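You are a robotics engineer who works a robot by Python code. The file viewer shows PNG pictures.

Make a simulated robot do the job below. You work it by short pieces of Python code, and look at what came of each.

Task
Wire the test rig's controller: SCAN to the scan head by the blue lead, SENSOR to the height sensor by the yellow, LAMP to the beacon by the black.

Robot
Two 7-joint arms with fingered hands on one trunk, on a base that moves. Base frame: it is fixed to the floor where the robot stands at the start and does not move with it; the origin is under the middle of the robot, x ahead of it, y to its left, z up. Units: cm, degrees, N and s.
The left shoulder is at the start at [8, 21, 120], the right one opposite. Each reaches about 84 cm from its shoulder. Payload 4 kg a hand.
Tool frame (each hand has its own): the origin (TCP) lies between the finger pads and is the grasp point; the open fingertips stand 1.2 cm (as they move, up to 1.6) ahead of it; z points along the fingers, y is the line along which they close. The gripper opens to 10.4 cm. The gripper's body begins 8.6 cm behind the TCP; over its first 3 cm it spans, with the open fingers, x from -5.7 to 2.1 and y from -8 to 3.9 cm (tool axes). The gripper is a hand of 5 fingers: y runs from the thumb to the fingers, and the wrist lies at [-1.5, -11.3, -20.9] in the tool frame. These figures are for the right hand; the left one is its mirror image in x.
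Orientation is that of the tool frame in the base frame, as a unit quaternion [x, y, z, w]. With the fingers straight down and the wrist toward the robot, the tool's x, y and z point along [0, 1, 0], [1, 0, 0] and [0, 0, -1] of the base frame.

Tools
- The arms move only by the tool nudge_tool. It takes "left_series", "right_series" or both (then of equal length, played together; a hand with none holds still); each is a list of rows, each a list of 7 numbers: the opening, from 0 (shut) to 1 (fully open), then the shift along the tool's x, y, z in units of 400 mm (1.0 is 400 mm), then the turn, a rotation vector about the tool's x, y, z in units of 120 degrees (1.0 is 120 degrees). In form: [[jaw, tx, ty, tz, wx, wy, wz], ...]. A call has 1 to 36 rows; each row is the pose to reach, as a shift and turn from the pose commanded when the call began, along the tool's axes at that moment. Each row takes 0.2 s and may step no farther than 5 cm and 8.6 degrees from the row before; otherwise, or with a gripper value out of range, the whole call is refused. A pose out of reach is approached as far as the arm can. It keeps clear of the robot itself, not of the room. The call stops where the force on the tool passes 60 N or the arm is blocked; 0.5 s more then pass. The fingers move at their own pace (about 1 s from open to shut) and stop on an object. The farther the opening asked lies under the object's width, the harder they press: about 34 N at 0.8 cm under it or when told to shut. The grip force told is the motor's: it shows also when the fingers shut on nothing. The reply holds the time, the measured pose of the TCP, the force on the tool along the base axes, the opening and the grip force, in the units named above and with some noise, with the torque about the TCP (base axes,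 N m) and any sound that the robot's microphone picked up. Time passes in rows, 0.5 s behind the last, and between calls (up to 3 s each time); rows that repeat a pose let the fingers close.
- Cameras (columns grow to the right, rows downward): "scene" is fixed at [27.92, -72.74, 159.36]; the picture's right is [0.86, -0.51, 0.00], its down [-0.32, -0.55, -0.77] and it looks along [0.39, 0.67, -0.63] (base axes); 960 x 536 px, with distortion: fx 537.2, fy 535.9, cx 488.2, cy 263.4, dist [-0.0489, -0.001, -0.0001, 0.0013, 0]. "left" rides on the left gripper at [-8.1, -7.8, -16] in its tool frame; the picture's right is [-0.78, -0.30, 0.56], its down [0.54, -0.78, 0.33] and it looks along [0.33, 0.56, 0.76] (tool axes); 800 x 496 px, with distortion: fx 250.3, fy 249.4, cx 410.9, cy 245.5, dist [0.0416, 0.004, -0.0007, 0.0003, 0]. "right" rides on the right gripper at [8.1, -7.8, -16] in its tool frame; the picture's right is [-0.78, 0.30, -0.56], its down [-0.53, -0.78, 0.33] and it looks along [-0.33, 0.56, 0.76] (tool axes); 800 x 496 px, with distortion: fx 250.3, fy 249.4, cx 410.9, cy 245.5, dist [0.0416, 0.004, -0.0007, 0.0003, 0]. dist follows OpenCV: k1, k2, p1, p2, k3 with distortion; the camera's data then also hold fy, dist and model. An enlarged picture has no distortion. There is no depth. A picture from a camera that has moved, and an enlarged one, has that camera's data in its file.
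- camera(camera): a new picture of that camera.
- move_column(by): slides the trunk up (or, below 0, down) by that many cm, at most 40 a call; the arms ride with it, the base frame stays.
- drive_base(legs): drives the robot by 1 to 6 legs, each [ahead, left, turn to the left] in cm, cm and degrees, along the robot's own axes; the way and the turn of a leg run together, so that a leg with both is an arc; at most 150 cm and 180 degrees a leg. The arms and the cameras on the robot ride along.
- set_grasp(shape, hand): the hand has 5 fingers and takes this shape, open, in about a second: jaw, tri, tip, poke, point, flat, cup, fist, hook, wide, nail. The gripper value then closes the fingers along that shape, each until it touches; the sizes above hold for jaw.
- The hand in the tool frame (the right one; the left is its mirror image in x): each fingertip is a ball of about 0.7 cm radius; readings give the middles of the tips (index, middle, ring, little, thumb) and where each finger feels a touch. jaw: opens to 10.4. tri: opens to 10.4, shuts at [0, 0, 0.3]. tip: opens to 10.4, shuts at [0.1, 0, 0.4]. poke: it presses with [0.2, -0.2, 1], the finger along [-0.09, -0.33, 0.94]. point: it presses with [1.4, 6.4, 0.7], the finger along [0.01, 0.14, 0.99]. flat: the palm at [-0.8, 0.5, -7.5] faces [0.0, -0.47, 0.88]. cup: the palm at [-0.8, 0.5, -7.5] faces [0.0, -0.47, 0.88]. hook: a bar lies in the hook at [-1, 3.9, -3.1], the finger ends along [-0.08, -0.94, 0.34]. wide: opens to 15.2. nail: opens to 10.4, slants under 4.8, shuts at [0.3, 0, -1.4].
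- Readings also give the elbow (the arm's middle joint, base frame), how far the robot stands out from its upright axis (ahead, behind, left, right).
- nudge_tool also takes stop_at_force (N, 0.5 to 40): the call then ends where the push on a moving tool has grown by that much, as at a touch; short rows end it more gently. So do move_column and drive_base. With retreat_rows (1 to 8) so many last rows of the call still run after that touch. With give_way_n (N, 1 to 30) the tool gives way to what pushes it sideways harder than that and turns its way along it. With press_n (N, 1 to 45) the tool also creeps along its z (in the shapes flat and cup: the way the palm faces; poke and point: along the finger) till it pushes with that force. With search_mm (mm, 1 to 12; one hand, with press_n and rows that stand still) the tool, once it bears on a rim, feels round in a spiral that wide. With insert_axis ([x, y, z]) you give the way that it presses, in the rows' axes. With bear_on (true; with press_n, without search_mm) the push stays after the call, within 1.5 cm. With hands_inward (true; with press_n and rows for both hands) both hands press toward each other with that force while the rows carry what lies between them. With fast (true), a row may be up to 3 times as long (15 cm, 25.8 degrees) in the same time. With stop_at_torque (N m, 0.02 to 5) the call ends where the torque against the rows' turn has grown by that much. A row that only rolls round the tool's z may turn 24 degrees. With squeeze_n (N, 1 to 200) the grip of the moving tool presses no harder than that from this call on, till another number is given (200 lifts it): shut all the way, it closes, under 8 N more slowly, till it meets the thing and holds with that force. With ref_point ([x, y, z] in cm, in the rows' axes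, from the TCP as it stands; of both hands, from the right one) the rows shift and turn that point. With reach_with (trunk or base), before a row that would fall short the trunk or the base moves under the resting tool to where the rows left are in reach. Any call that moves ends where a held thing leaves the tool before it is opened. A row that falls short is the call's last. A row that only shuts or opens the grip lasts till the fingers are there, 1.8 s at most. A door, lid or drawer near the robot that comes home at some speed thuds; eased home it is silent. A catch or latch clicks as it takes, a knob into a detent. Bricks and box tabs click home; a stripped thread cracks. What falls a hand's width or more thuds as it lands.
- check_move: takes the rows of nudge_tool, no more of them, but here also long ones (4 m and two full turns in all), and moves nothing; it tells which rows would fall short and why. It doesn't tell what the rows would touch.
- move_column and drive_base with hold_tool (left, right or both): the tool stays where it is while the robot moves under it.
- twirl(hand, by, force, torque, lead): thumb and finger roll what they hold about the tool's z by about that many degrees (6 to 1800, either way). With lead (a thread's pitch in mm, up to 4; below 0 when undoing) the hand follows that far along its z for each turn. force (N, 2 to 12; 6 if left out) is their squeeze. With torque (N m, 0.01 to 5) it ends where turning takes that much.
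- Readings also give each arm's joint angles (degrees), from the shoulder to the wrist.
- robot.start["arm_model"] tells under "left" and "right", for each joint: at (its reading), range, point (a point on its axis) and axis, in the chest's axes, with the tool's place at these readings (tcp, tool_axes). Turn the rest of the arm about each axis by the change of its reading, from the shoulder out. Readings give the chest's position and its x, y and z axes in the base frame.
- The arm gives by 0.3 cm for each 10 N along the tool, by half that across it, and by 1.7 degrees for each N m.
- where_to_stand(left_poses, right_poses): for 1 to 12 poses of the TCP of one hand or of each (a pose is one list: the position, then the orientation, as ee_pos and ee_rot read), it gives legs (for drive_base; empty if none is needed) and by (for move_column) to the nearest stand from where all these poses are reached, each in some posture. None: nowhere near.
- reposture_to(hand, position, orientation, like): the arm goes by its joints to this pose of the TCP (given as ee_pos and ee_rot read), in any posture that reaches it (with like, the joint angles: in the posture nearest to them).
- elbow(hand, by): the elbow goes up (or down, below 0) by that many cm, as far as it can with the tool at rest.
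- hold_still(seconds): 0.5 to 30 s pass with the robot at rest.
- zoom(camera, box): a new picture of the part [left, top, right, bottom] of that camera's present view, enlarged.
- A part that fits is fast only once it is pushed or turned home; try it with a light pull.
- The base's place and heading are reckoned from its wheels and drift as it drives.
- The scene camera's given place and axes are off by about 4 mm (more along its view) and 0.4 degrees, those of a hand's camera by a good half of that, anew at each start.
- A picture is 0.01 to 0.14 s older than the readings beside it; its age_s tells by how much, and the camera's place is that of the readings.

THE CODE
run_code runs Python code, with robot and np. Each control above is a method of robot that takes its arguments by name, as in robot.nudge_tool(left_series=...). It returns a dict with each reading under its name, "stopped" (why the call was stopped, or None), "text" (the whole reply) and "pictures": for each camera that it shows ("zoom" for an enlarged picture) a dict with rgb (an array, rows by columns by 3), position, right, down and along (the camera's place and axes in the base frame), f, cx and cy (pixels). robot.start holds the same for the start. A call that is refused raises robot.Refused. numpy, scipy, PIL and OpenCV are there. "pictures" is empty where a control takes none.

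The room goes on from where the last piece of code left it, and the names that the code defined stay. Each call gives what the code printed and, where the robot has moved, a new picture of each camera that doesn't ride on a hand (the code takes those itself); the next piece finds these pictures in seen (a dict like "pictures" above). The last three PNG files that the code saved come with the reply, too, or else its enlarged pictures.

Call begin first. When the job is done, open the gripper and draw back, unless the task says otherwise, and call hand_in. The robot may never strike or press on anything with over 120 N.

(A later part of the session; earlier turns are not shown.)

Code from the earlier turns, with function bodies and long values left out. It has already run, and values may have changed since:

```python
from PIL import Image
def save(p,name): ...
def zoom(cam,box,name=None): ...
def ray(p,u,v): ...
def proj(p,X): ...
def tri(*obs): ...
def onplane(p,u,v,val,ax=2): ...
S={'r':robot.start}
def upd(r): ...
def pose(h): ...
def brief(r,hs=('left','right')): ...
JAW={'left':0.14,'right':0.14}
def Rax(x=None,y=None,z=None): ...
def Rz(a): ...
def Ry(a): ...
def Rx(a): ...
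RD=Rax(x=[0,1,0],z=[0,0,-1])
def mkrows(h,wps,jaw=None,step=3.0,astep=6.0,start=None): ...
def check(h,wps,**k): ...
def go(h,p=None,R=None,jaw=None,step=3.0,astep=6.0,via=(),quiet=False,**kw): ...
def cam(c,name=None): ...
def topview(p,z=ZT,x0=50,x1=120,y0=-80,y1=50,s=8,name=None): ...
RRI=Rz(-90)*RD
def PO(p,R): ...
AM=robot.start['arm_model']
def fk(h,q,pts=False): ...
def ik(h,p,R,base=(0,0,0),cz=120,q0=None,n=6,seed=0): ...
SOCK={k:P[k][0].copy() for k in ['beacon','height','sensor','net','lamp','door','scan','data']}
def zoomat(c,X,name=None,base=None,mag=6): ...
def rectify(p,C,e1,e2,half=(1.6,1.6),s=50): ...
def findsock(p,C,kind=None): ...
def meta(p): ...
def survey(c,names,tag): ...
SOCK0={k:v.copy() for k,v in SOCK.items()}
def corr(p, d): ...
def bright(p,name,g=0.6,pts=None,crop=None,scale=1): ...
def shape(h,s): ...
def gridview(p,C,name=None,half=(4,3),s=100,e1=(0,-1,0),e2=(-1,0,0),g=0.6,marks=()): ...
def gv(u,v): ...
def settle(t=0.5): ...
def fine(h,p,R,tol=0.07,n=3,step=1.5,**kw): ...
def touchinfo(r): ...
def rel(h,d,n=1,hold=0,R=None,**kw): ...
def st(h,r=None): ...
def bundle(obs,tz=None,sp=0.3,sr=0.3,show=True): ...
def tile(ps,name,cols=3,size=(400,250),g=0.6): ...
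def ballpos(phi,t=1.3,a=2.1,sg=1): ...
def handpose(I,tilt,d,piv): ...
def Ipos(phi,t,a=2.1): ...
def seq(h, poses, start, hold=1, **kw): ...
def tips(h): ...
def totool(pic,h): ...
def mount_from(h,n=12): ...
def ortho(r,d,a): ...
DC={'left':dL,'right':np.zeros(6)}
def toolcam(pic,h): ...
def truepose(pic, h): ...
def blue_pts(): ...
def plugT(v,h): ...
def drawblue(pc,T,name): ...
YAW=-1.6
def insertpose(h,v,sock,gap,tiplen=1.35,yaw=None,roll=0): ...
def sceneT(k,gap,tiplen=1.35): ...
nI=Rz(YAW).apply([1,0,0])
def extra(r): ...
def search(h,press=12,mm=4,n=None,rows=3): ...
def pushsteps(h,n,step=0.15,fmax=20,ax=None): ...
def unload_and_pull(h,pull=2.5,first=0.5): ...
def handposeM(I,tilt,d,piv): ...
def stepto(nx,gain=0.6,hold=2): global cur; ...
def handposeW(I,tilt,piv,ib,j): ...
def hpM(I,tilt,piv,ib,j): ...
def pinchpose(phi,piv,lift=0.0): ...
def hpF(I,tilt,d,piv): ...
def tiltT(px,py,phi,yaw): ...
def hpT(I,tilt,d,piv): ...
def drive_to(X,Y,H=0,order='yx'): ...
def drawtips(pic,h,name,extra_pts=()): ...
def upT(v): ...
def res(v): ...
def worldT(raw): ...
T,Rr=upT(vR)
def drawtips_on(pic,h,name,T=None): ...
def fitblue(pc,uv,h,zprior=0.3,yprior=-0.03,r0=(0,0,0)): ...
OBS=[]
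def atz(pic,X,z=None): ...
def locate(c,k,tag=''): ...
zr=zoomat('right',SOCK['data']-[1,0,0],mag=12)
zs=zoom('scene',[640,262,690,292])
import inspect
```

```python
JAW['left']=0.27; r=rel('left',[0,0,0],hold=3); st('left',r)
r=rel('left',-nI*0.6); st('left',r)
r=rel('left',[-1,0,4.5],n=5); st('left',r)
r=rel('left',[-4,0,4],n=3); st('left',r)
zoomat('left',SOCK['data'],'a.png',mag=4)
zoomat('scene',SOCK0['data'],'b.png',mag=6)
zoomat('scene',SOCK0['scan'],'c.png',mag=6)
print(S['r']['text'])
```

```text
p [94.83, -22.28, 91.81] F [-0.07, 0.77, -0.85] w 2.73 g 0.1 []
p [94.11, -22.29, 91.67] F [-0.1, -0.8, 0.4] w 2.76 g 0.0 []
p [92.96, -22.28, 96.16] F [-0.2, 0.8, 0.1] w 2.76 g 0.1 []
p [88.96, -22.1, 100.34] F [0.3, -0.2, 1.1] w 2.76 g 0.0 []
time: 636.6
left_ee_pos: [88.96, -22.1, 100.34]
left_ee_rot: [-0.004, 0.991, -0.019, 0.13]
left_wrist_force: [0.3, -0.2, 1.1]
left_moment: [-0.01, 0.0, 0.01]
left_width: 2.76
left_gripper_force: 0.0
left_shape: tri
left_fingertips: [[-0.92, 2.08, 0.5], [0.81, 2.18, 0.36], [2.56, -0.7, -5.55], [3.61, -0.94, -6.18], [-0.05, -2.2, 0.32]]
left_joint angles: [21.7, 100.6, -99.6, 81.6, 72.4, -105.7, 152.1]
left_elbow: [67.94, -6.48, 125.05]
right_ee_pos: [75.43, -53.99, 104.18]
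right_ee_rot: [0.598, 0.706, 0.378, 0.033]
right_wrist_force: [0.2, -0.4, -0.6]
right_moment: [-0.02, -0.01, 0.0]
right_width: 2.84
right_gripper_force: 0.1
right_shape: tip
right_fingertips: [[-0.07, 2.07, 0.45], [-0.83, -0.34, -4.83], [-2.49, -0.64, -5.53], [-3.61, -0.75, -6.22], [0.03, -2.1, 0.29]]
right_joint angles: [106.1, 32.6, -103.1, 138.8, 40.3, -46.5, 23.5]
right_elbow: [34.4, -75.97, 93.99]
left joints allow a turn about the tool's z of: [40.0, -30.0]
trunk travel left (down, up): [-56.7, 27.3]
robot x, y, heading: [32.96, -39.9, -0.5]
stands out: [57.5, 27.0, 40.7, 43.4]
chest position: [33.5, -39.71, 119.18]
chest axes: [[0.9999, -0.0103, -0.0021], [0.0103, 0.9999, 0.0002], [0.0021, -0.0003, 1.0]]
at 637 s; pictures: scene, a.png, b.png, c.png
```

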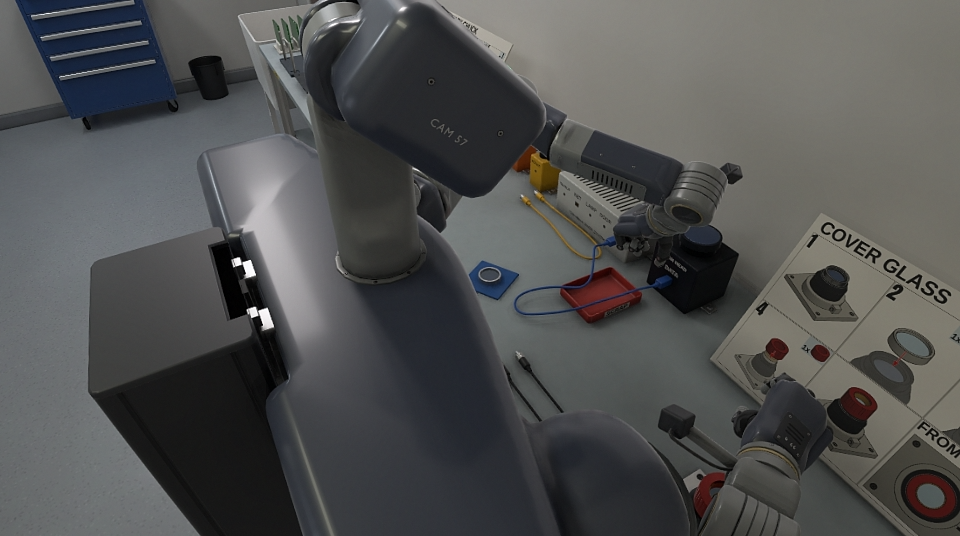

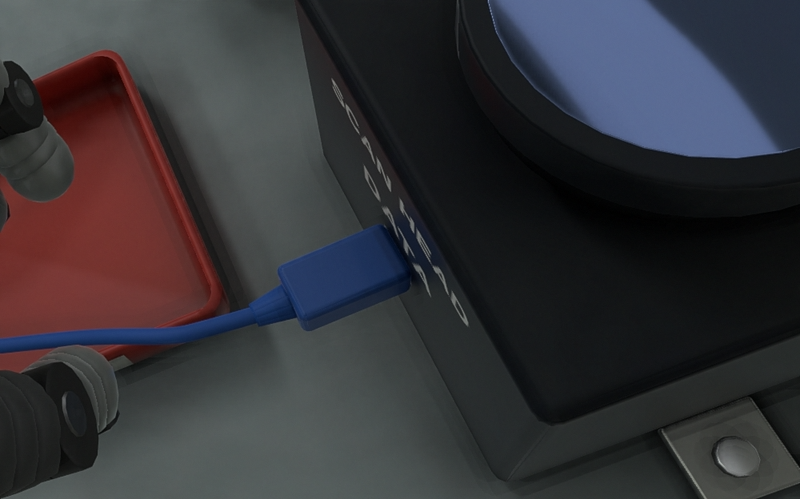

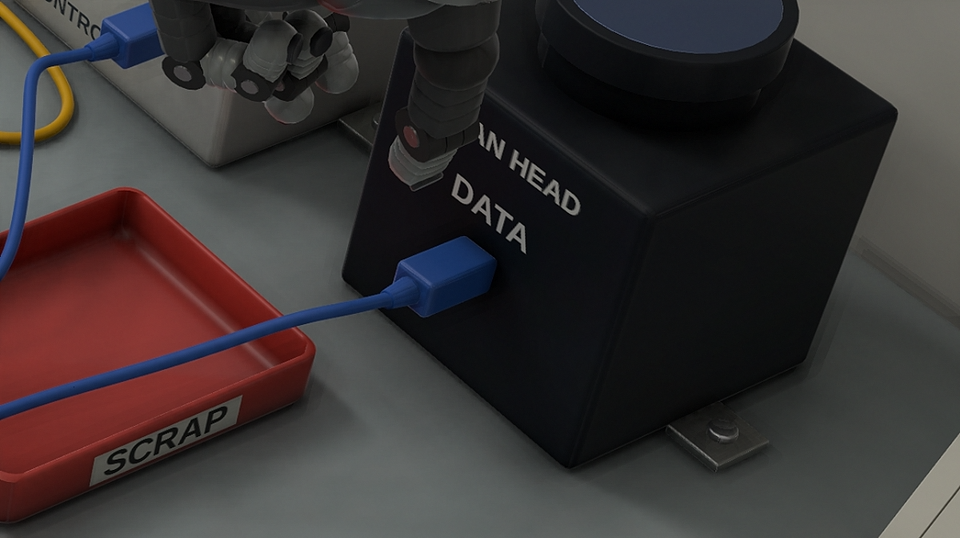

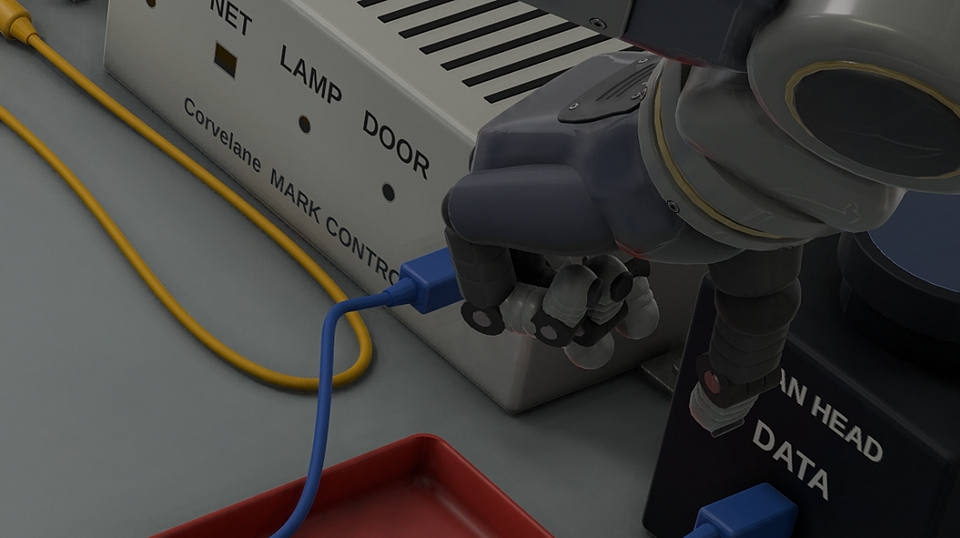

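```python
print(AM['left']['at'],AM['left']['range']); print(AM['right']['at'],AM['right']['range'])
print(robot.start['left_ee_pos'],robot.start['left_ee_rot'],robot.start['left_joint angles'],robot.start['left_elbow'],robot.start['stands out'])
r=go('left',[82,-20,108],Rz(45)*Ry(-0)*RD if False else None)
r=check('left',[([76,-16,110],Ry(-25)*RD)])
qR=S['r']['right_joint angles']
for nm,p,R in [('y2 pick',(95.6,20.2,87.4),RD),('y1 pick',(91.6,20.2,87.4),RD),('sensor',(94.5,12.8,91.5),Rz(YAW)*Ry(-12)*RRI),('height',(95,25.3,91.5),Rz(YAW)*Ry(-12)*RRI),('beacon',(95.3,37,91.5),Rz(YAW)*Ry(-12)*RRI),('lamp',(94.3,2.7,91.5),Rz(YAW)*Ry(-12)*RRI)]:
    for by in (20,30,40,50):
        o=ik('right',p,R,base=(31,by,0),cz=118,q0=qR,n=3)
        print(nm,by,o[0])
```

```text
[71.09, 94.35, -46.38, 76.55, 80.47, -96.4, 3.37] [[-107.0, 107.0], [-66.0, 124.0], [-147.0, 147.0], [2.0, 147.0], [-164.0, 164.0], [-115.0, 115.0], [-172.0, 172.0]]
[53.48, 78.37, -30.87, 98.04, 59.64, -115.36, 17.71] [[-107.0, 107.0], [-66.0, 124.0], [-147.0, 147.0], [2.0, 147.0], [-164.0, 164.0], [-115.0, 115.0], [-172.0, 172.0]]
[49.41, 44.63, 120.66] [0.707, 0.707, -0.001, 0.0] [71.1, 94.4, -46.4, 76.5, 80.5, -96.4, 3.4] [16.34, 49.93, 121.05] [57.0, 27.0, 55.6, 52.2]
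t=637.8 stopped=None
 left p=[83.04, -20.52, 106.63] q=[-0.004, 0.991, -0.019, 0.131] F=[0.3, 0.4, -0.8] M=[0.0, 0.02, 0.02] w=2.76 g=0.0
  >> ["left hand out of reach, approached as far as the arm can: row 4 (row 4: the arm would meet the robot's body; short by 1.5 cm and 0.0 degrees)"]
every row is in reach
left fingertips at the last pose, as now bent (base frame): [[78.1, -16.7, 110.6], [78.1, -15.0, 110.6], [73.1, -13.3, 114.8], [72.7, -12.2, 115.2], [74.2, -15.8, 108.9]]
y2 pick 20 (0.0, 51, [-46.0, 59.0, 51.0, 58.0, -45.0, -64.0, 4.0], [55.0, 18.0, 101.0])
y2 pick 30 (0.0, 50, [-41.0, 57.0, 59.0, 68.0, -39.0, -65.0, -14.0], [56.0, 27.0, 101.0])
y2 pick 40 (0.0, 47, [32.0, 58.0, -63.0, 71.0, 33.0, -68.0, 29.0], [59.0, 4.0, 101.0])
y2 pick 50 (0.0, 51, [43.0, 59.0, -63.0, 67.0, 42.0, -64.0, 15.0], [56.0, 10.0, 102.0])
y1 pick 20 (0.0, 46, [-52.0, 52.0, 49.0, 70.0, -41.0, -69.0, 4.0], [52.0, 18.0, 99.0])
y1 pick 30 (0.0, 47, [-49.0, 54.0, 64.0, 79.0, -38.0, -68.0, -17.0], [53.0, 28.0, 100.0])
y1 pick 40 (0.0, 43, [39.0, 55.0, -67.0, 82.0, 32.0, -72.0, 32.0], [56.0, 2.0, 100.0])
y1 pick 50 (0.0, 49, [51.0, 57.0, -69.0, 79.0, 42.0, -66.0, 19.0], [53.0, 8.0, 101.0])
sensor 20 (0.0, 29, [-42.0, 81.0, 83.0, 31.0, 62.0, 85.0, -70.0], [59.0, 20.0, 113.0])
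sensor 30 (0.0, 39, [-41.0, 79.0, 82.0, 49.0, 67.0, 76.0, -86.0], [59.0, 30.0, 112.0])
sensor 40 (0.0, 46, [-34.0, 77.0, 81.0, 56.0, 73.0, 69.0, -99.0], [62.0, 37.0, 111.0])
sensor 50 (0.0, 48, [-23.0, 76.0, 79.0, 57.0, 79.0, 64.0, -110.0], [65.0, 42.0, 110.0])
height 20 (2.92, 0, [-38.0, 84.0, 72.0, 2.0, 72.0, 96.0, -50.0], [61.0, 19.0, 114.0])
height 30 (0.0, 19, [-39.0, 82.0, 81.0, 21.0, 62.0, 89.0, -64.0], [60.0, 29.0, 114.0])
height 40 (0.0, 37, [-41.0, 79.0, 82.0, 44.0, 65.0, 78.0, -82.0], [60.0, 40.0, 112.0])
height 50 (0.0, 44, [-35.0, 77.0, 81.0, 54.0, 71.0, 71.0, -96.0], [61.0, 47.0, 111.0])
beacon 20 (9.03, 0, [-45.0, 85.0, 77.0, 2.0, 70.0, 93.0, -43.0], [58.0, 21.0, 115.0])
beacon 30 (3.91, 0, [-39.0, 84.0, 73.0, 2.0, 72.0, 95.0, -49.0], [61.0, 29.0, 114.0])
beacon 40 (0.01, 9, [-35.0, 82.0, 77.0, 11.0, 66.0, 93.0, -59.0], [62.0, 38.0, 114.0])
beacon 50 (0.0, 35, [-41.0, 80.0, 82.0, 40.0, 64.0, 80.0, -79.0], [60.0, 50.0, 113.0])
lamp 20 (0.0, 39, [-42.0, 79.0, 82.0, 50.0, 67.0, 76.0, -87.0], [59.0, 20.0, 112.0])
lamp 30 (0.0, 46, [-34.0, 77.0, 81.0, 57.0, 73.0, 69.0, -100.0], [62.0, 27.0, 111.0])
lamp 40 (0.0, 48, [-23.0, 76.0, 79.0, 57.0, 79.0, 64.0, -111.0], [65.0, 32.0, 110.0])
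lamp 50 (0.0, 48, [-8.0, 76.0, 77.0, 50.0, 84.0, 60.0, -118.0], [67.0, 35.0, 111.0])
at 638 s; pictures: scene
```

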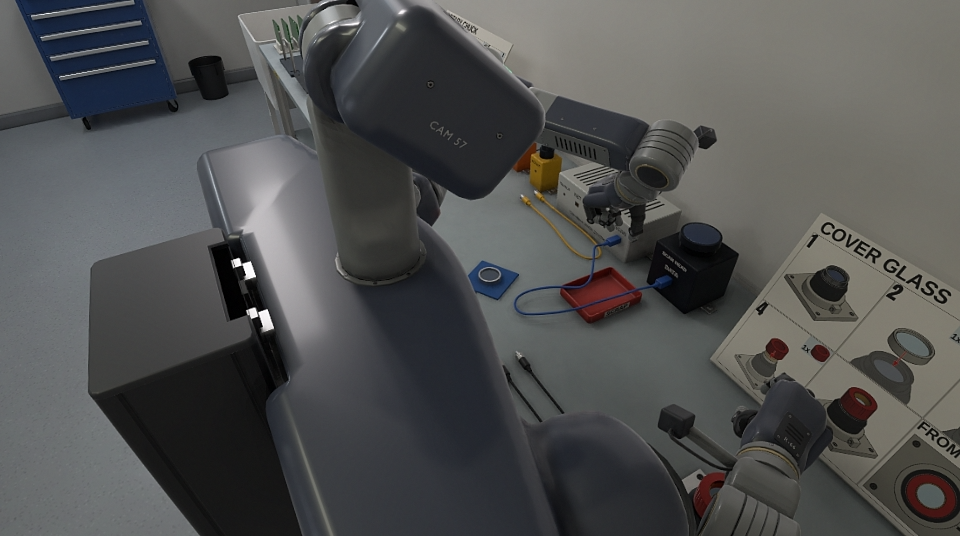

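```python
r=go('left',[78,-14,110],Ry(-25)*RD)
print(r['left_joint angles'],r['left_elbow'],r['stands out'])
r=drive_to(30,-10,order='xy')
print(S['r']['left_ee_pos'],S['r']['right_ee_pos'])
cam('left','a.png');cam('right','b.png')
```

```text
t=641.4 stopped=None
 left p=[78.02, -13.79, 110.06] q=[0.691, 0.69, 0.152, 0.152] F=[-0.1, -0.1, -0.3] M=[0.01, 0.02, -0.01] w=2.73 g=0.1
[89.1, 94.1, -75.0, 134.9, 53.4, -58.2, 59.5] [40.25, 11.12, 120.84] [48.8, 27.0, 57.7, 43.4]
[29.65, -10.25, 0.3] [30.15, -10.35, 119.24] [48.8, 27.0, 57.8, 43.3] None []
[74.44, 16.19, 109.98] [72.55, -23.86, 104.22]
at 644 s; pictures: scene, a.png, b.png
```

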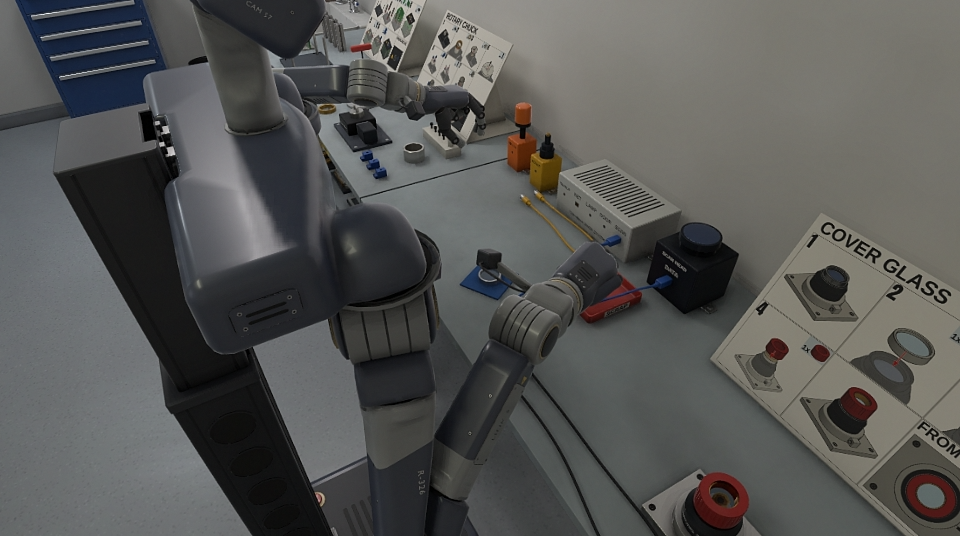

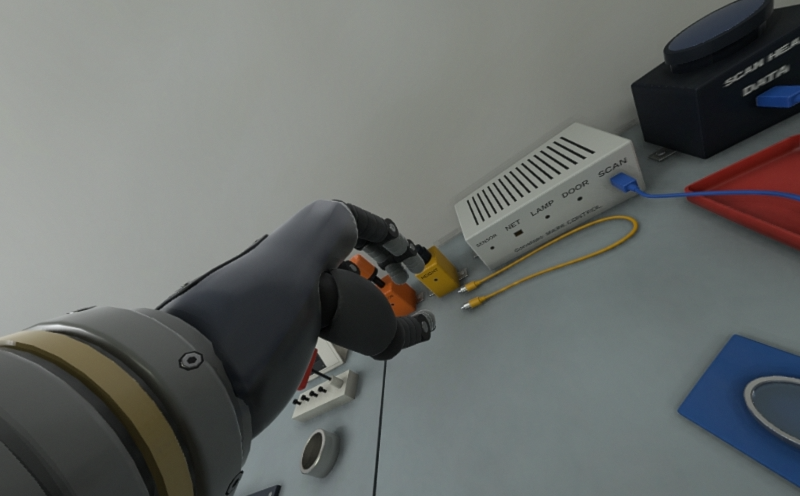

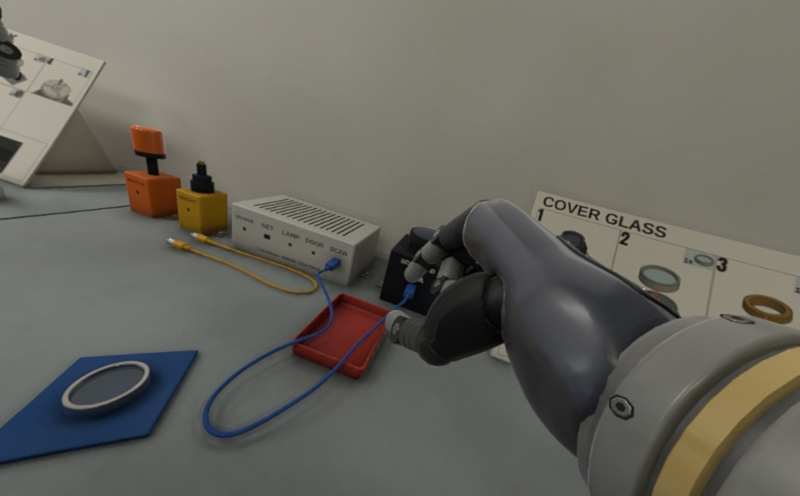

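```python
topview(seen['scene'],x0=45,x1=120,y0=-20,y1=130,s=6,name='a.png')
zoom('scene',[280,0,600,200],'b.png')
zoom('scene',[260,380,560,536],'c.png')
```

```text
at 644 s; pictures: a.png, b.png, c.png
```

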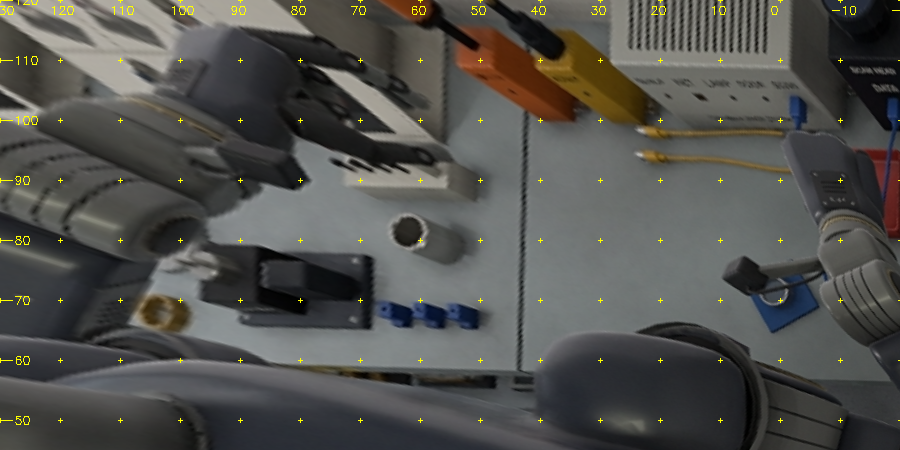

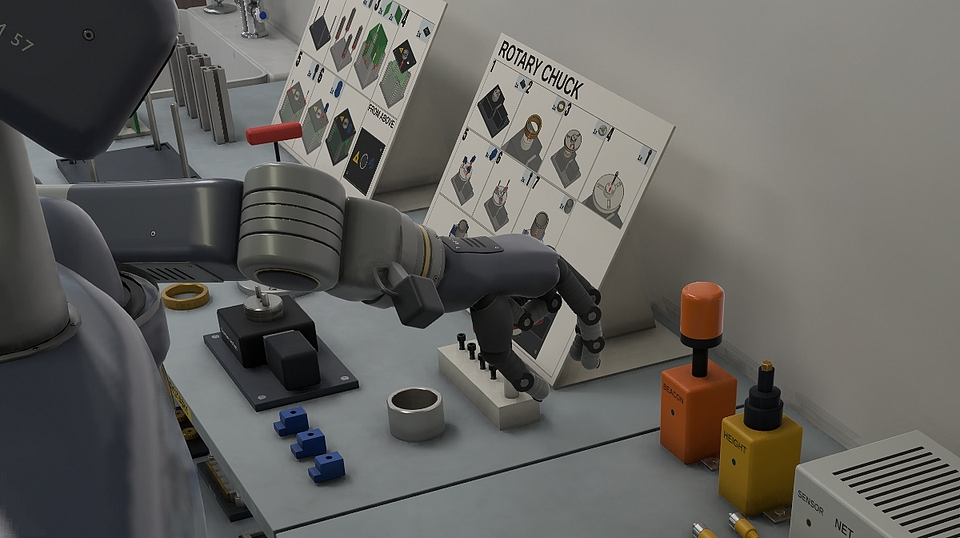

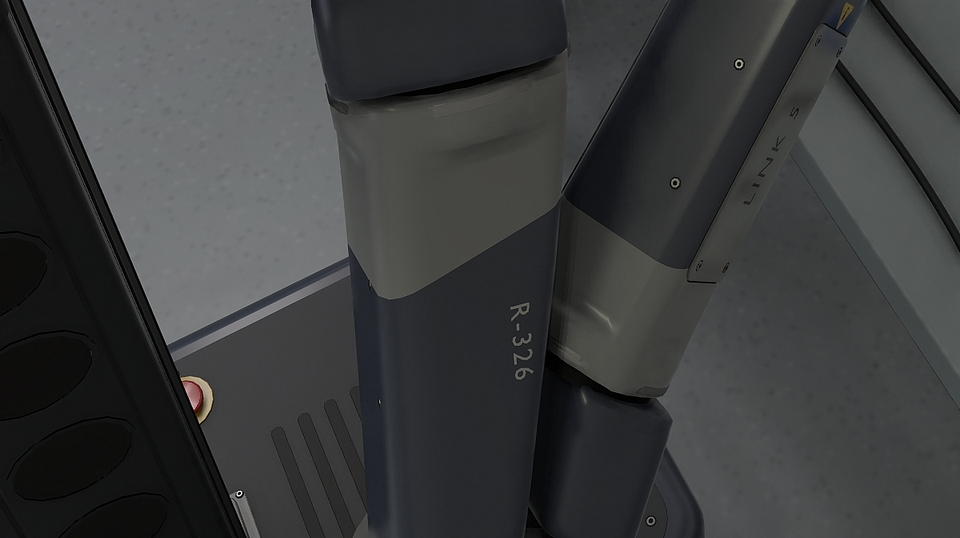

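```python
r=go('left',[66,30,116],Ry(10)*RD)
print(r['left_joint angles'],r['left_elbow'],r['stands out'])
pL=cam('left','a.png')
topview(pL,z=0,x0=10,x1=100,y0=-30,y1=120,s=6,name='b.png')
zoom('scene',[280,0,600,200],'c.png')
```

```text
t=646.1 stopped=None
 left p=[65.81, 30.18, 116.05] q=[0.706, 0.703, -0.063, -0.061] F=[0.4, 0.1, 1.1] M=[0.0, -0.03, -0.01] w=2.73 g=0.0
[95.4, 101.3, -55.3, 100.6, 103.9, -94.3, 11.9] [33.19, 40.02, 124.23] [45.5, 27.0, 56.6, 43.3]
at 646 s; pictures: scene, a.png, b.png, c.png
```

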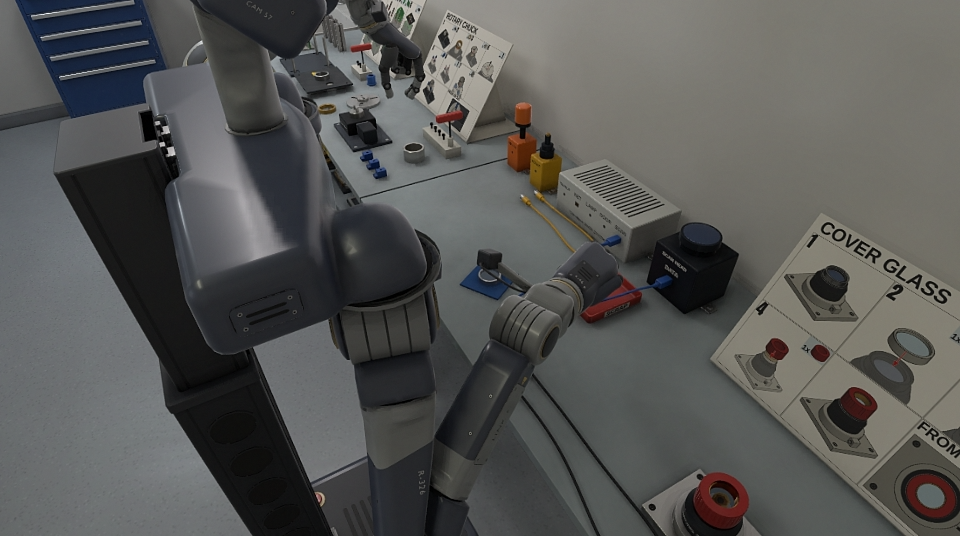

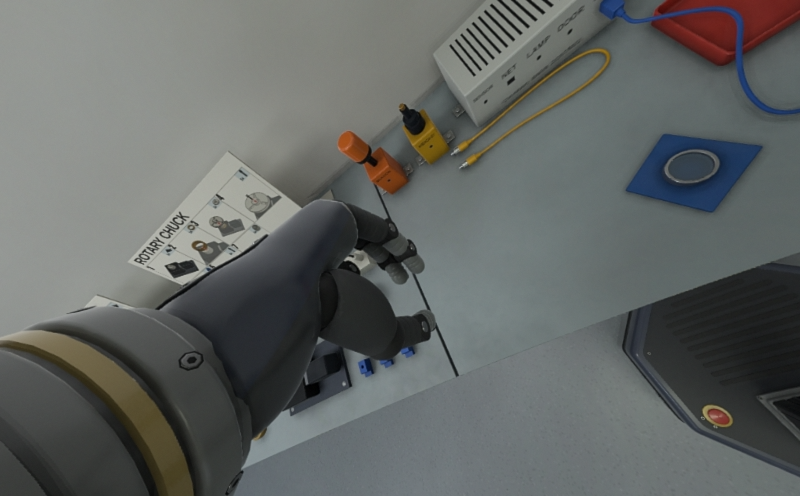

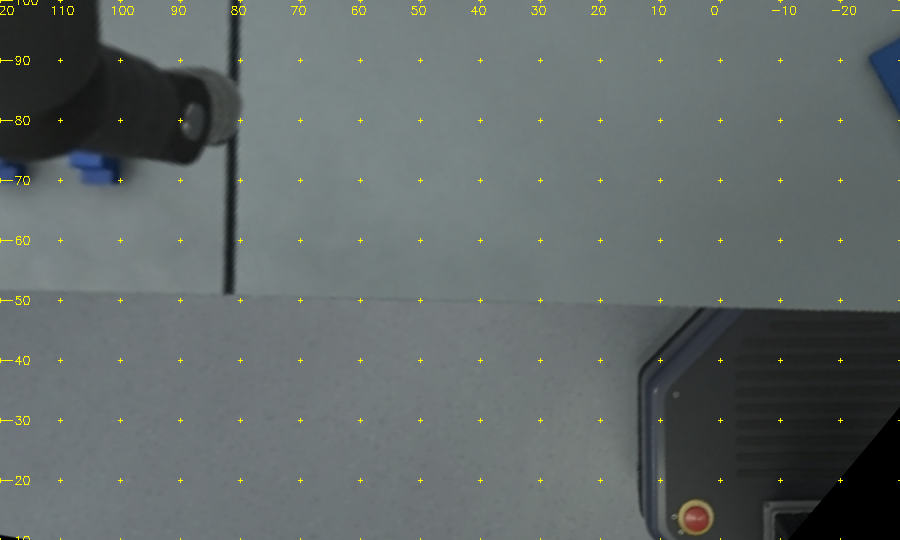

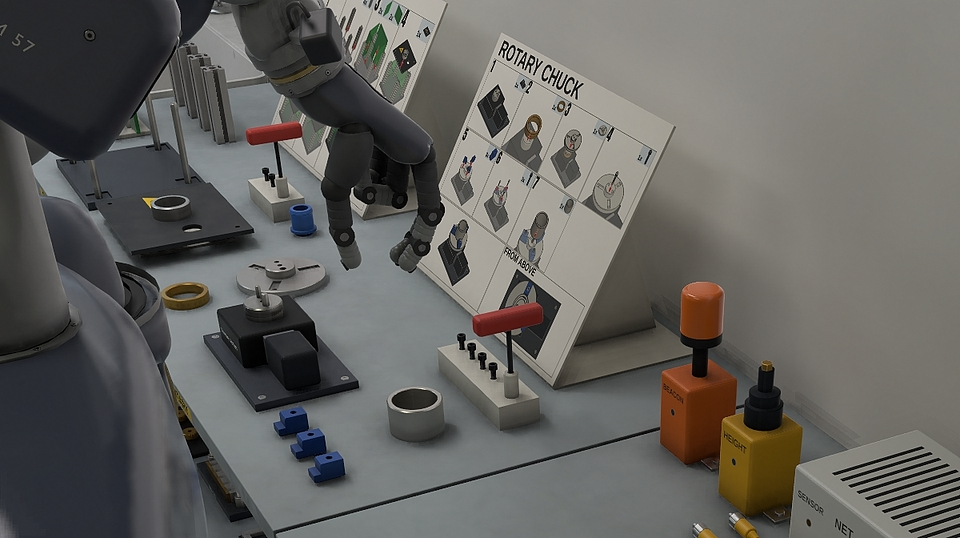

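```python
r=drive_to(10,10,order='xy')
pL=cam('left','a.png')
topview(pL,z=0,x0=10,x1=100,y0=-30,y1=120,s=6,name='b.png')
print(pL['position'])
```

```text
[10.27, 9.16, 0.2] [10.25, 9.12, 119.13] [45.5, 27.0, 56.7, 43.3] None []
[ 41.05  41.83 133.08]
at 650 s; pictures: scene, a.png, b.png
```

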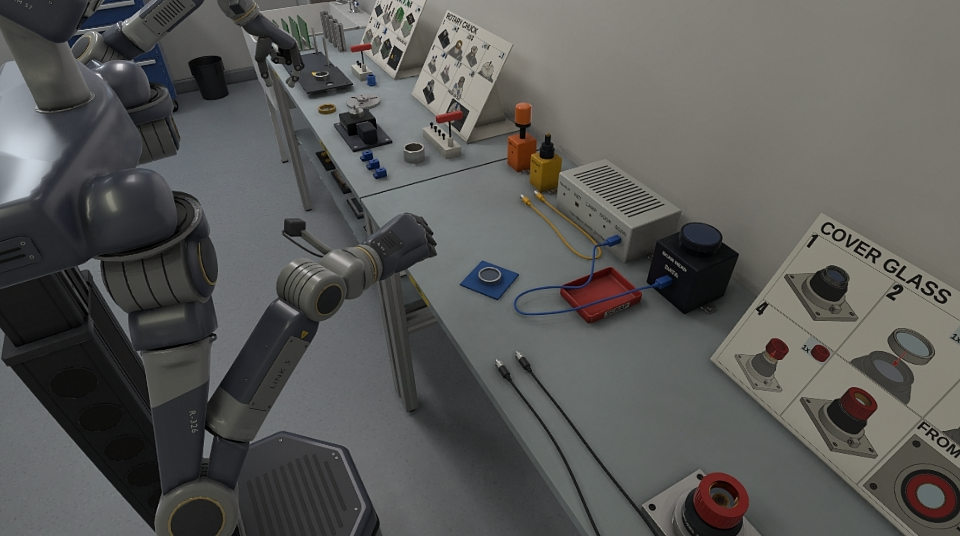

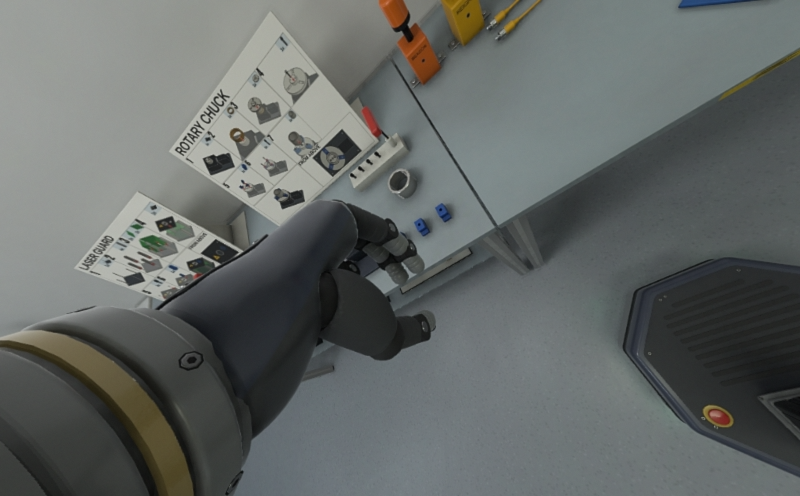

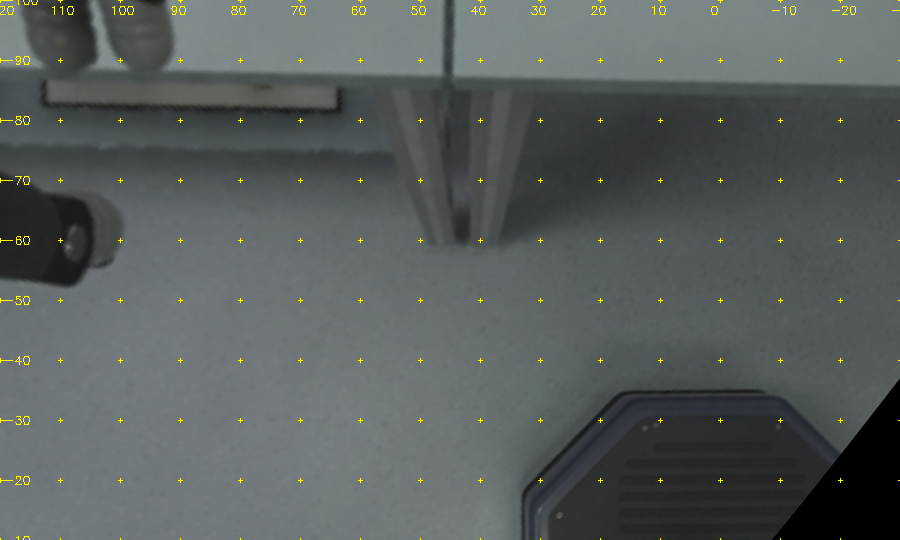

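```python
qI=[21.7, 100.6, -99.6, 81.6, 72.4, -105.7, 152.1]
for nm,p,R in [('sensor',(94.5,12.8,91.5),Rz(YAW)*Ry(-12)*RRI),('height',(95,25.3,91.5),Rz(YAW)*Ry(-12)*RRI),('beacon',(95.3,37,91.5),Rz(YAW)*Ry(-12)*RRI),('lamp',(94.3,2.7,91.5),Rz(YAW)*Ry(-12)*RRI),('sensor0',(94.5,12.8,91.5),Rz(YAW)*RRI),('height0',(95,25.3,91.5),Rz(YAW)*RRI)]:
    for by in (25,35,45,55,65):
        o=ik('right',p,R,base=(30,by,0),cz=118,q0=qI,n=1)
        print(nm,by,o[0])
```

```text
sensor 25 (0.0, 14, [-3.0, 84.0, -92.0, 37.0, 53.0, -101.0, 134.0], [68.0, 3.0, 115.0])
sensor 35 (0.0, 16, [14.0, 84.0, -94.0, 50.0, 52.0, -99.0, 131.0], [66.0, 5.0, 115.0])
sensor 45 (0.0, 20, [27.0, 81.0, -89.0, 54.0, 45.0, -95.0, 122.0], [63.0, 9.0, 113.0])
sensor 55 (0.0, 25, [35.0, 76.0, -77.0, 50.0, 33.0, -90.0, 109.0], [60.0, 16.0, 111.0])
sensor 65 (0.0, 34, [38.0, 74.0, -63.0, 39.0, 22.0, -81.0, 93.0], [59.0, 25.0, 109.0])
height 25 (1.36, 0, [-33.0, 83.0, 20.0, 2.0, -57.0, -96.0, 127.0], [62.0, 21.0, 113.0])
height 35 (0.0, 14, [-9.0, 82.0, -85.0, 30.0, 47.0, -101.0, 132.0], [67.0, 17.0, 114.0])
height 45 (0.0, 16, [9.0, 84.0, -93.0, 46.0, 52.0, -99.0, 132.0], [67.0, 17.0, 115.0])
height 55 (0.0, 19, [23.0, 82.0, -89.0, 52.0, 46.0, -96.0, 124.0], [64.0, 21.0, 114.0])
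height 65 (0.0, 24, [33.0, 77.0, -79.0, 50.0, 35.0, -91.0, 111.0], [61.0, 27.0, 111.0])
beacon 25 (6.98, 0, [-41.0, 84.0, 8.0, 2.0, -43.0, -94.0, 134.0], [60.0, 23.0, 113.0])
beacon 35 (2.27, 0, [-34.0, 83.0, 18.0, 2.0, -54.0, -95.0, 128.0], [62.0, 31.0, 113.0])
beacon 45 (0.0, 14, [-14.0, 81.0, -78.0, 23.0, 39.0, -101.0, 130.0], [67.0, 29.0, 113.0])
beacon 55 (0.0, 15, [6.0, 83.0, -91.0, 43.0, 51.0, -100.0, 131.0], [67.0, 29.0, 115.0])
beacon 65 (0.0, 19, [20.0, 82.0, -89.0, 50.0, 46.0, -96.0, 125.0], [65.0, 32.0, 114.0])
lamp 25 (0.0, 16, [14.0, 84.0, -94.0, 51.0, 52.0, -99.0, 132.0], [66.0, -5.0, 115.0])
lamp 35 (0.0, 20, [27.0, 81.0, -89.0, 55.0, 45.0, -95.0, 123.0], [63.0, -1.0, 114.0])
lamp 45 (0.0, 25, [36.0, 76.0, -78.0, 51.0, 33.0, -90.0, 109.0], [60.0, 5.0, 111.0])
lamp 55 (0.0, 34, [39.0, 74.0, -65.0, 39.0, 24.0, -81.0, 94.0], [59.0, 15.0, 109.0])
lamp 65 (0.01, 8, [33.0, 80.0, -39.0, 10.0, 7.0, -64.0, 77.0], [62.0, 27.0, 111.0])
sensor0 25 (0.01, 8, [-15.0, 82.0, -65.0, 10.0, 30.0, -103.0, 113.0], [67.0, 10.0, 113.0])
sensor0 35 (0.0, 14, [5.0, 85.0, -93.0, 31.0, 57.0, -101.0, 116.0], [67.0, 9.0, 116.0])
sensor0 45 (0.0, 17, [18.0, 84.0, -91.0, 36.0, 52.0, -98.0, 109.0], [66.0, 13.0, 115.0])
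sensor0 55 (0.0, 22, [25.0, 81.0, -78.0, 31.0, 39.0, -93.0, 96.0], [64.0, 20.0, 113.0])
sensor0 65 (0.01, 10, [24.0, 81.0, -51.0, 12.0, 14.0, -81.0, 80.0], [64.0, 31.0, 112.0])
height0 25 (4.13, 0, [-31.0, 84.0, 17.0, 2.0, -49.0, -100.0, 119.0], [63.0, 20.0, 113.0])
height0 35 (0.68, 0, [-22.0, 84.0, -8.0, 2.0, -26.0, -100.0, 112.0], [65.0, 25.0, 113.0])
height0 45 (0.0, 13, [-1.0, 84.0, -88.0, 24.0, 53.0, -102.0, 115.0], [68.0, 22.0, 115.0])
height0 55 (0.0, 17, [14.0, 84.0, -90.0, 33.0, 52.0, -98.0, 110.0], [66.0, 25.0, 115.0])
height0 65 (0.0, 21, [22.0, 81.0, -80.0, 30.0, 40.0, -94.0, 99.0], [64.0, 31.0, 113.0])
at 650 s; pictures: none, as the robot has not moved
```

```python
r=drive_to(10,47)
shape('right','tri')
r=go('right',[58,22,110],RD,jaw=0.27)
print(r['right_joint angles'],r['right_elbow'],r['stands out'])
r=drive_to(29.7,47,order='xy')
print(S['r']['right_ee_pos'],S['r']['left_ee_pos'])
cam('right','a.png');cam('left','b.png')
```

```text
[9.77, 45.84, 0.4] [10.1, 46.07, 119.13] [45.5, 27.0, 56.7, 43.3] None []
[[0.77, 5.77, 0.29], [-0.95, 5.57, 0.46], [-2.49, -0.64, -5.53], [-3.61, -0.75, -6.22], [0.02, -5.94, 0.22]] 10.09
t=656.0 stopped=None
 right p=[58.12, 21.78, 109.98] q=[0.708, 0.706, 0.0, 0.002] F=[0.3, -0.7, 0.3] M=[0.01, 0.03, 0.03] w=2.82 g=0.0
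[56.8, 82.6, -56.1, 110.0, 65.5, -98.4, 41.6] [32.79, -0.77, 114.03] [54.0, 27.0, 56.6, 54.3]
[29.32, 47.19, -0.0] [29.65, 47.08, 119.07] [54.0, 27.0, 56.7, 54.2] None []
[77.53, 22.83, 109.96] [65.45, 87.68, 116.16]
at 659 s; pictures: scene, a.png, b.png
```

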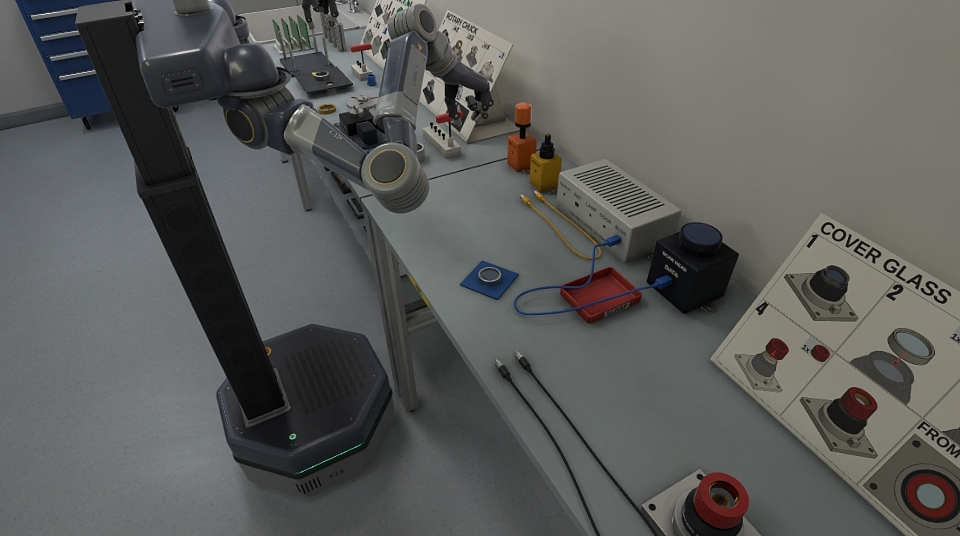

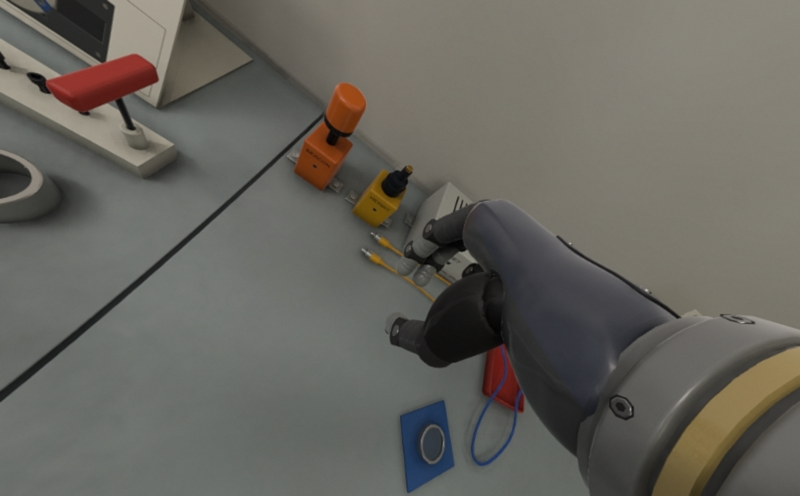

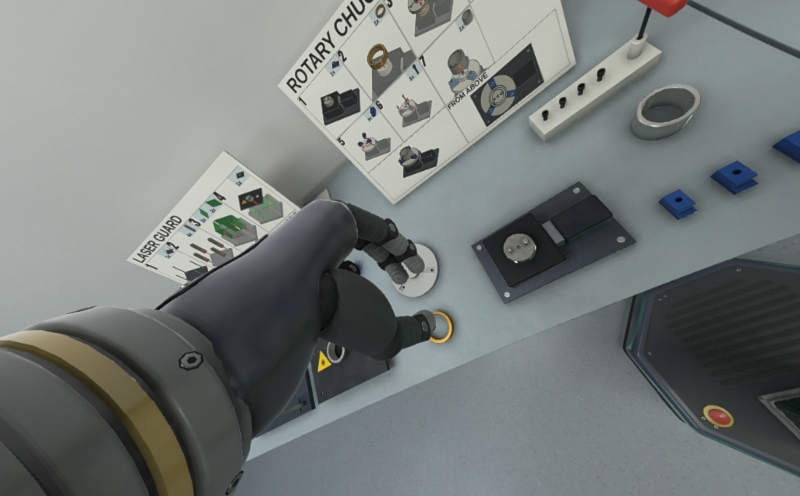

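```python
r=go('right',[84,10,99],Ry(-15)*RD); settle()
print(r['right_joint angles'],r['right_elbow'])
pA=cam('right','a.png')
zA=zoomat('right',[95,20.5,88],'b.png',base=pA,mag=4)
zA2=zoomat('right',[94,20.5,86.7],None,base=pA,mag=6)
gridview(corr(zA2,DC['right']),[94,20.5,86.7],'c.png',half=(5,4),s=90);
```

```text
t=661.1 stopped=None
 right p=[84.12, 9.95, 99.04] q=[0.701, 0.702, 0.091, 0.093] F=[-0.5, 0.3, -0.6] M=[0.0, 0.03, 0.03] w=2.82 g=0.2
[76.3, 58.7, -67.7, 101.3, 49.8, -63.8, 12.3] [41.6, 1.01, 103.12]
at 662 s; pictures: scene, a.png, b.png, c.png
```

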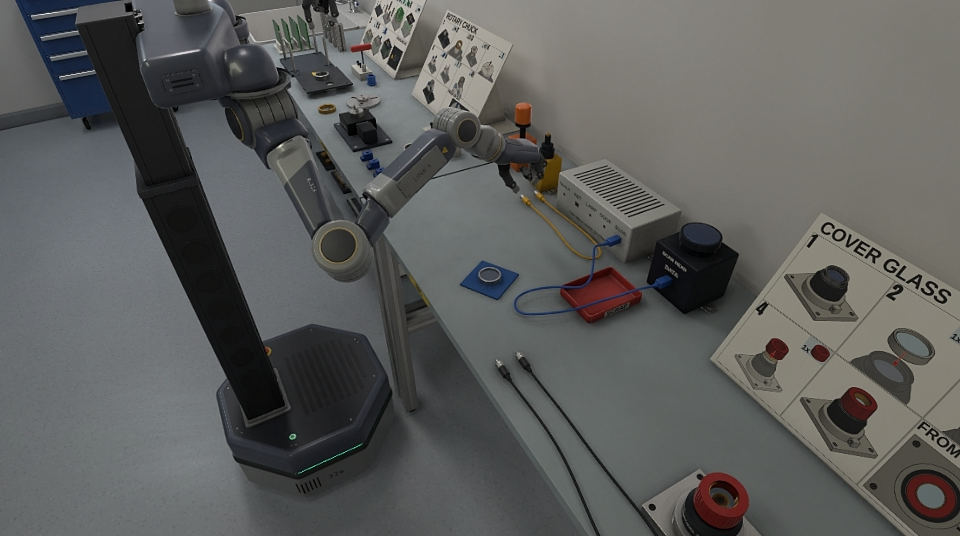

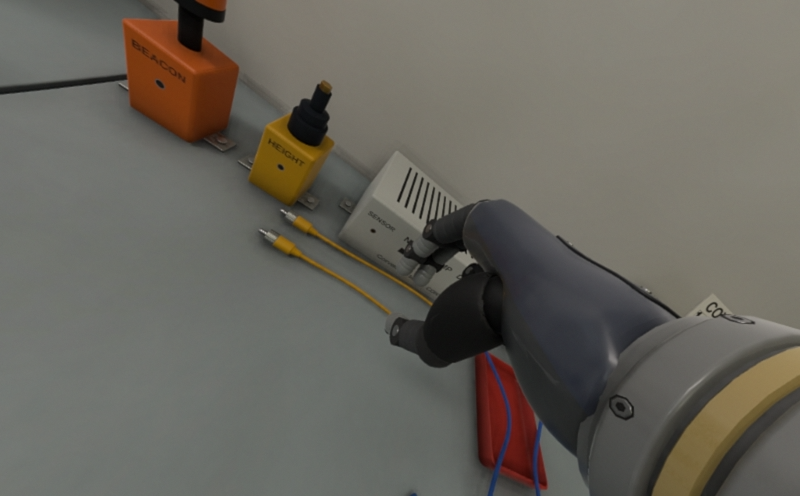

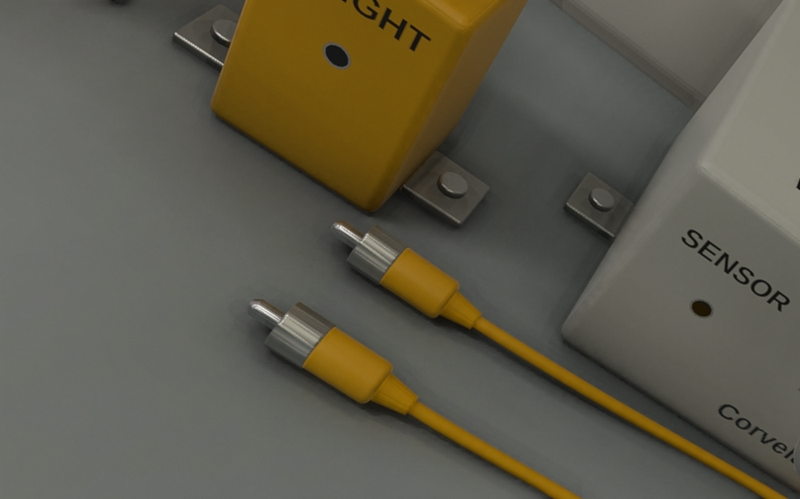

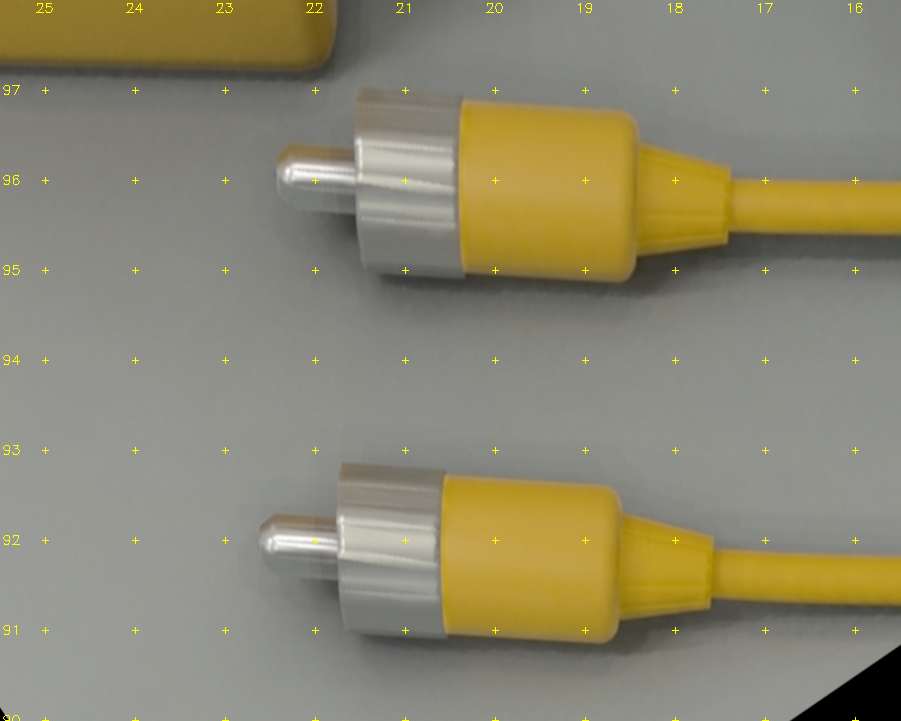

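```python
pc=corr(pA,DC['right'])
for k,uv in dict(beacon=(160,84.5),height=(280.5,167),sensor=(373,231)).items():
    SOCK[k]=np.array(onplane(pc,*uv,z=91.22)) if 'z' in inspect.signature(onplane).parameters else None
    print(k,SOCK[k])
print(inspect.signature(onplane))
off=SOCK['sensor']-np.array([98.7,12.15,91.22])
for k,p in dict(net=(98.5,7.1),lamp=(98.4,2.05),door=(98.5,-2.7)).items(): SOCK[k]=np.array([p[0],p[1],91.22])+off
n0=len(OBS)
T=[survey('right',['beacon','height','sensor'],'rA')]
r=go('right',[86,8,96],Ry(-32)*RD); settle()
T.append(survey('right',['beacon','height','sensor'],'rB'))
r=go('right',[85,14,97],Rz(-45)*Ry(-20)*RD); settle()
T.append(survey('right',['beacon','height','sensor'],'rC'))
cam('right','b.png')
Image.fromarray(np.vstack(T)).save('a.png')
```

```text
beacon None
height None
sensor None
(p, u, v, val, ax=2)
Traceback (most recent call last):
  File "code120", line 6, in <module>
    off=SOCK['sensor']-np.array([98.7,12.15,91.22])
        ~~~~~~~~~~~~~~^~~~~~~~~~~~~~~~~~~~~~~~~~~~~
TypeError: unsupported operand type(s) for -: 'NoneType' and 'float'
at 662 s; pictures: none, as the robot has not moved
```

```python
for k,uv in dict(beacon=(160,84.5),height=(280.5,167),sensor=(373,231)).items():
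    SOCK[k]=np.array(onplane(pc,*uv,91.22)); print(k,SOCK[k])
off=SOCK['sensor']-np.array([98.7,12.15,91.22])
for k,p in dict(net=(98.5,7.1),lamp=(98.4,2.05),door=(98.5,-2.7)).items(): SOCK[k]=np.array([p[0],p[1],91.22])+off
n0=len(OBS)
T=[survey('right',['beacon','height','sensor'],'rA')]
r=go('right',[86,8,96],Ry(-32)*RD); settle()
T.append(survey('right',['beacon','height','sensor'],'rB'))
r=go('right',[85,14,97],Rz(-45)*Ry(-20)*RD); settle()
T.append(survey('right',['beacon','height','sensor'],'rC'))
cam('right','b.png')
Image.fromarray(np.vstack(T)).save('a.png')
```

```text
beacon [97.67 36.11 91.22]
height [97.49 24.6  91.22]
sensor [97.19 11.95 91.22]
rA beacon [97.67 36.2  91.04] (np.float64(0.8), np.float64(0.78))
rA height [97.49 24.63 90.98] (np.float64(0.78), np.float64(0.78))
rA sensor [97.19 11.94 91.01] (np.float64(0.72), np.float64(0.68))
t=662.8 stopped=None
 right p=[85.67, 7.96, 95.95] q=[0.681, 0.679, 0.196, 0.194] F=[0.1, 0.1, -0.1] M=[-0.02, -0.02, -0.01] w=2.82 g=0.0
rB beacon [97.67 36.15 90.89] (np.float64(0.8), np.float64(0.8))
rB height [97.49 24.54 90.85] (np.float64(0.78), np.float64(0.78))
rB sensor [97.19 11.8  90.87] (np.float64(0.72), np.float64(0.7))
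t=666.0 stopped=None
 right p=[85.37, 13.93, 97.05] q=[0.909, 0.378, 0.066, 0.161] F=[0.4, -0.6, -0.1] M=[0.0, 0.01, 0.0] w=2.82 g=0.0
rC height [97.49 24.62 90.9 ] (np.float64(0.82), np.float64(0.78))
rC sensor [97.19 11.86 90.92] (np.float64(0.72), np.float64(0.7))
at 667 s; pictures: scene, b.png, a.png
```

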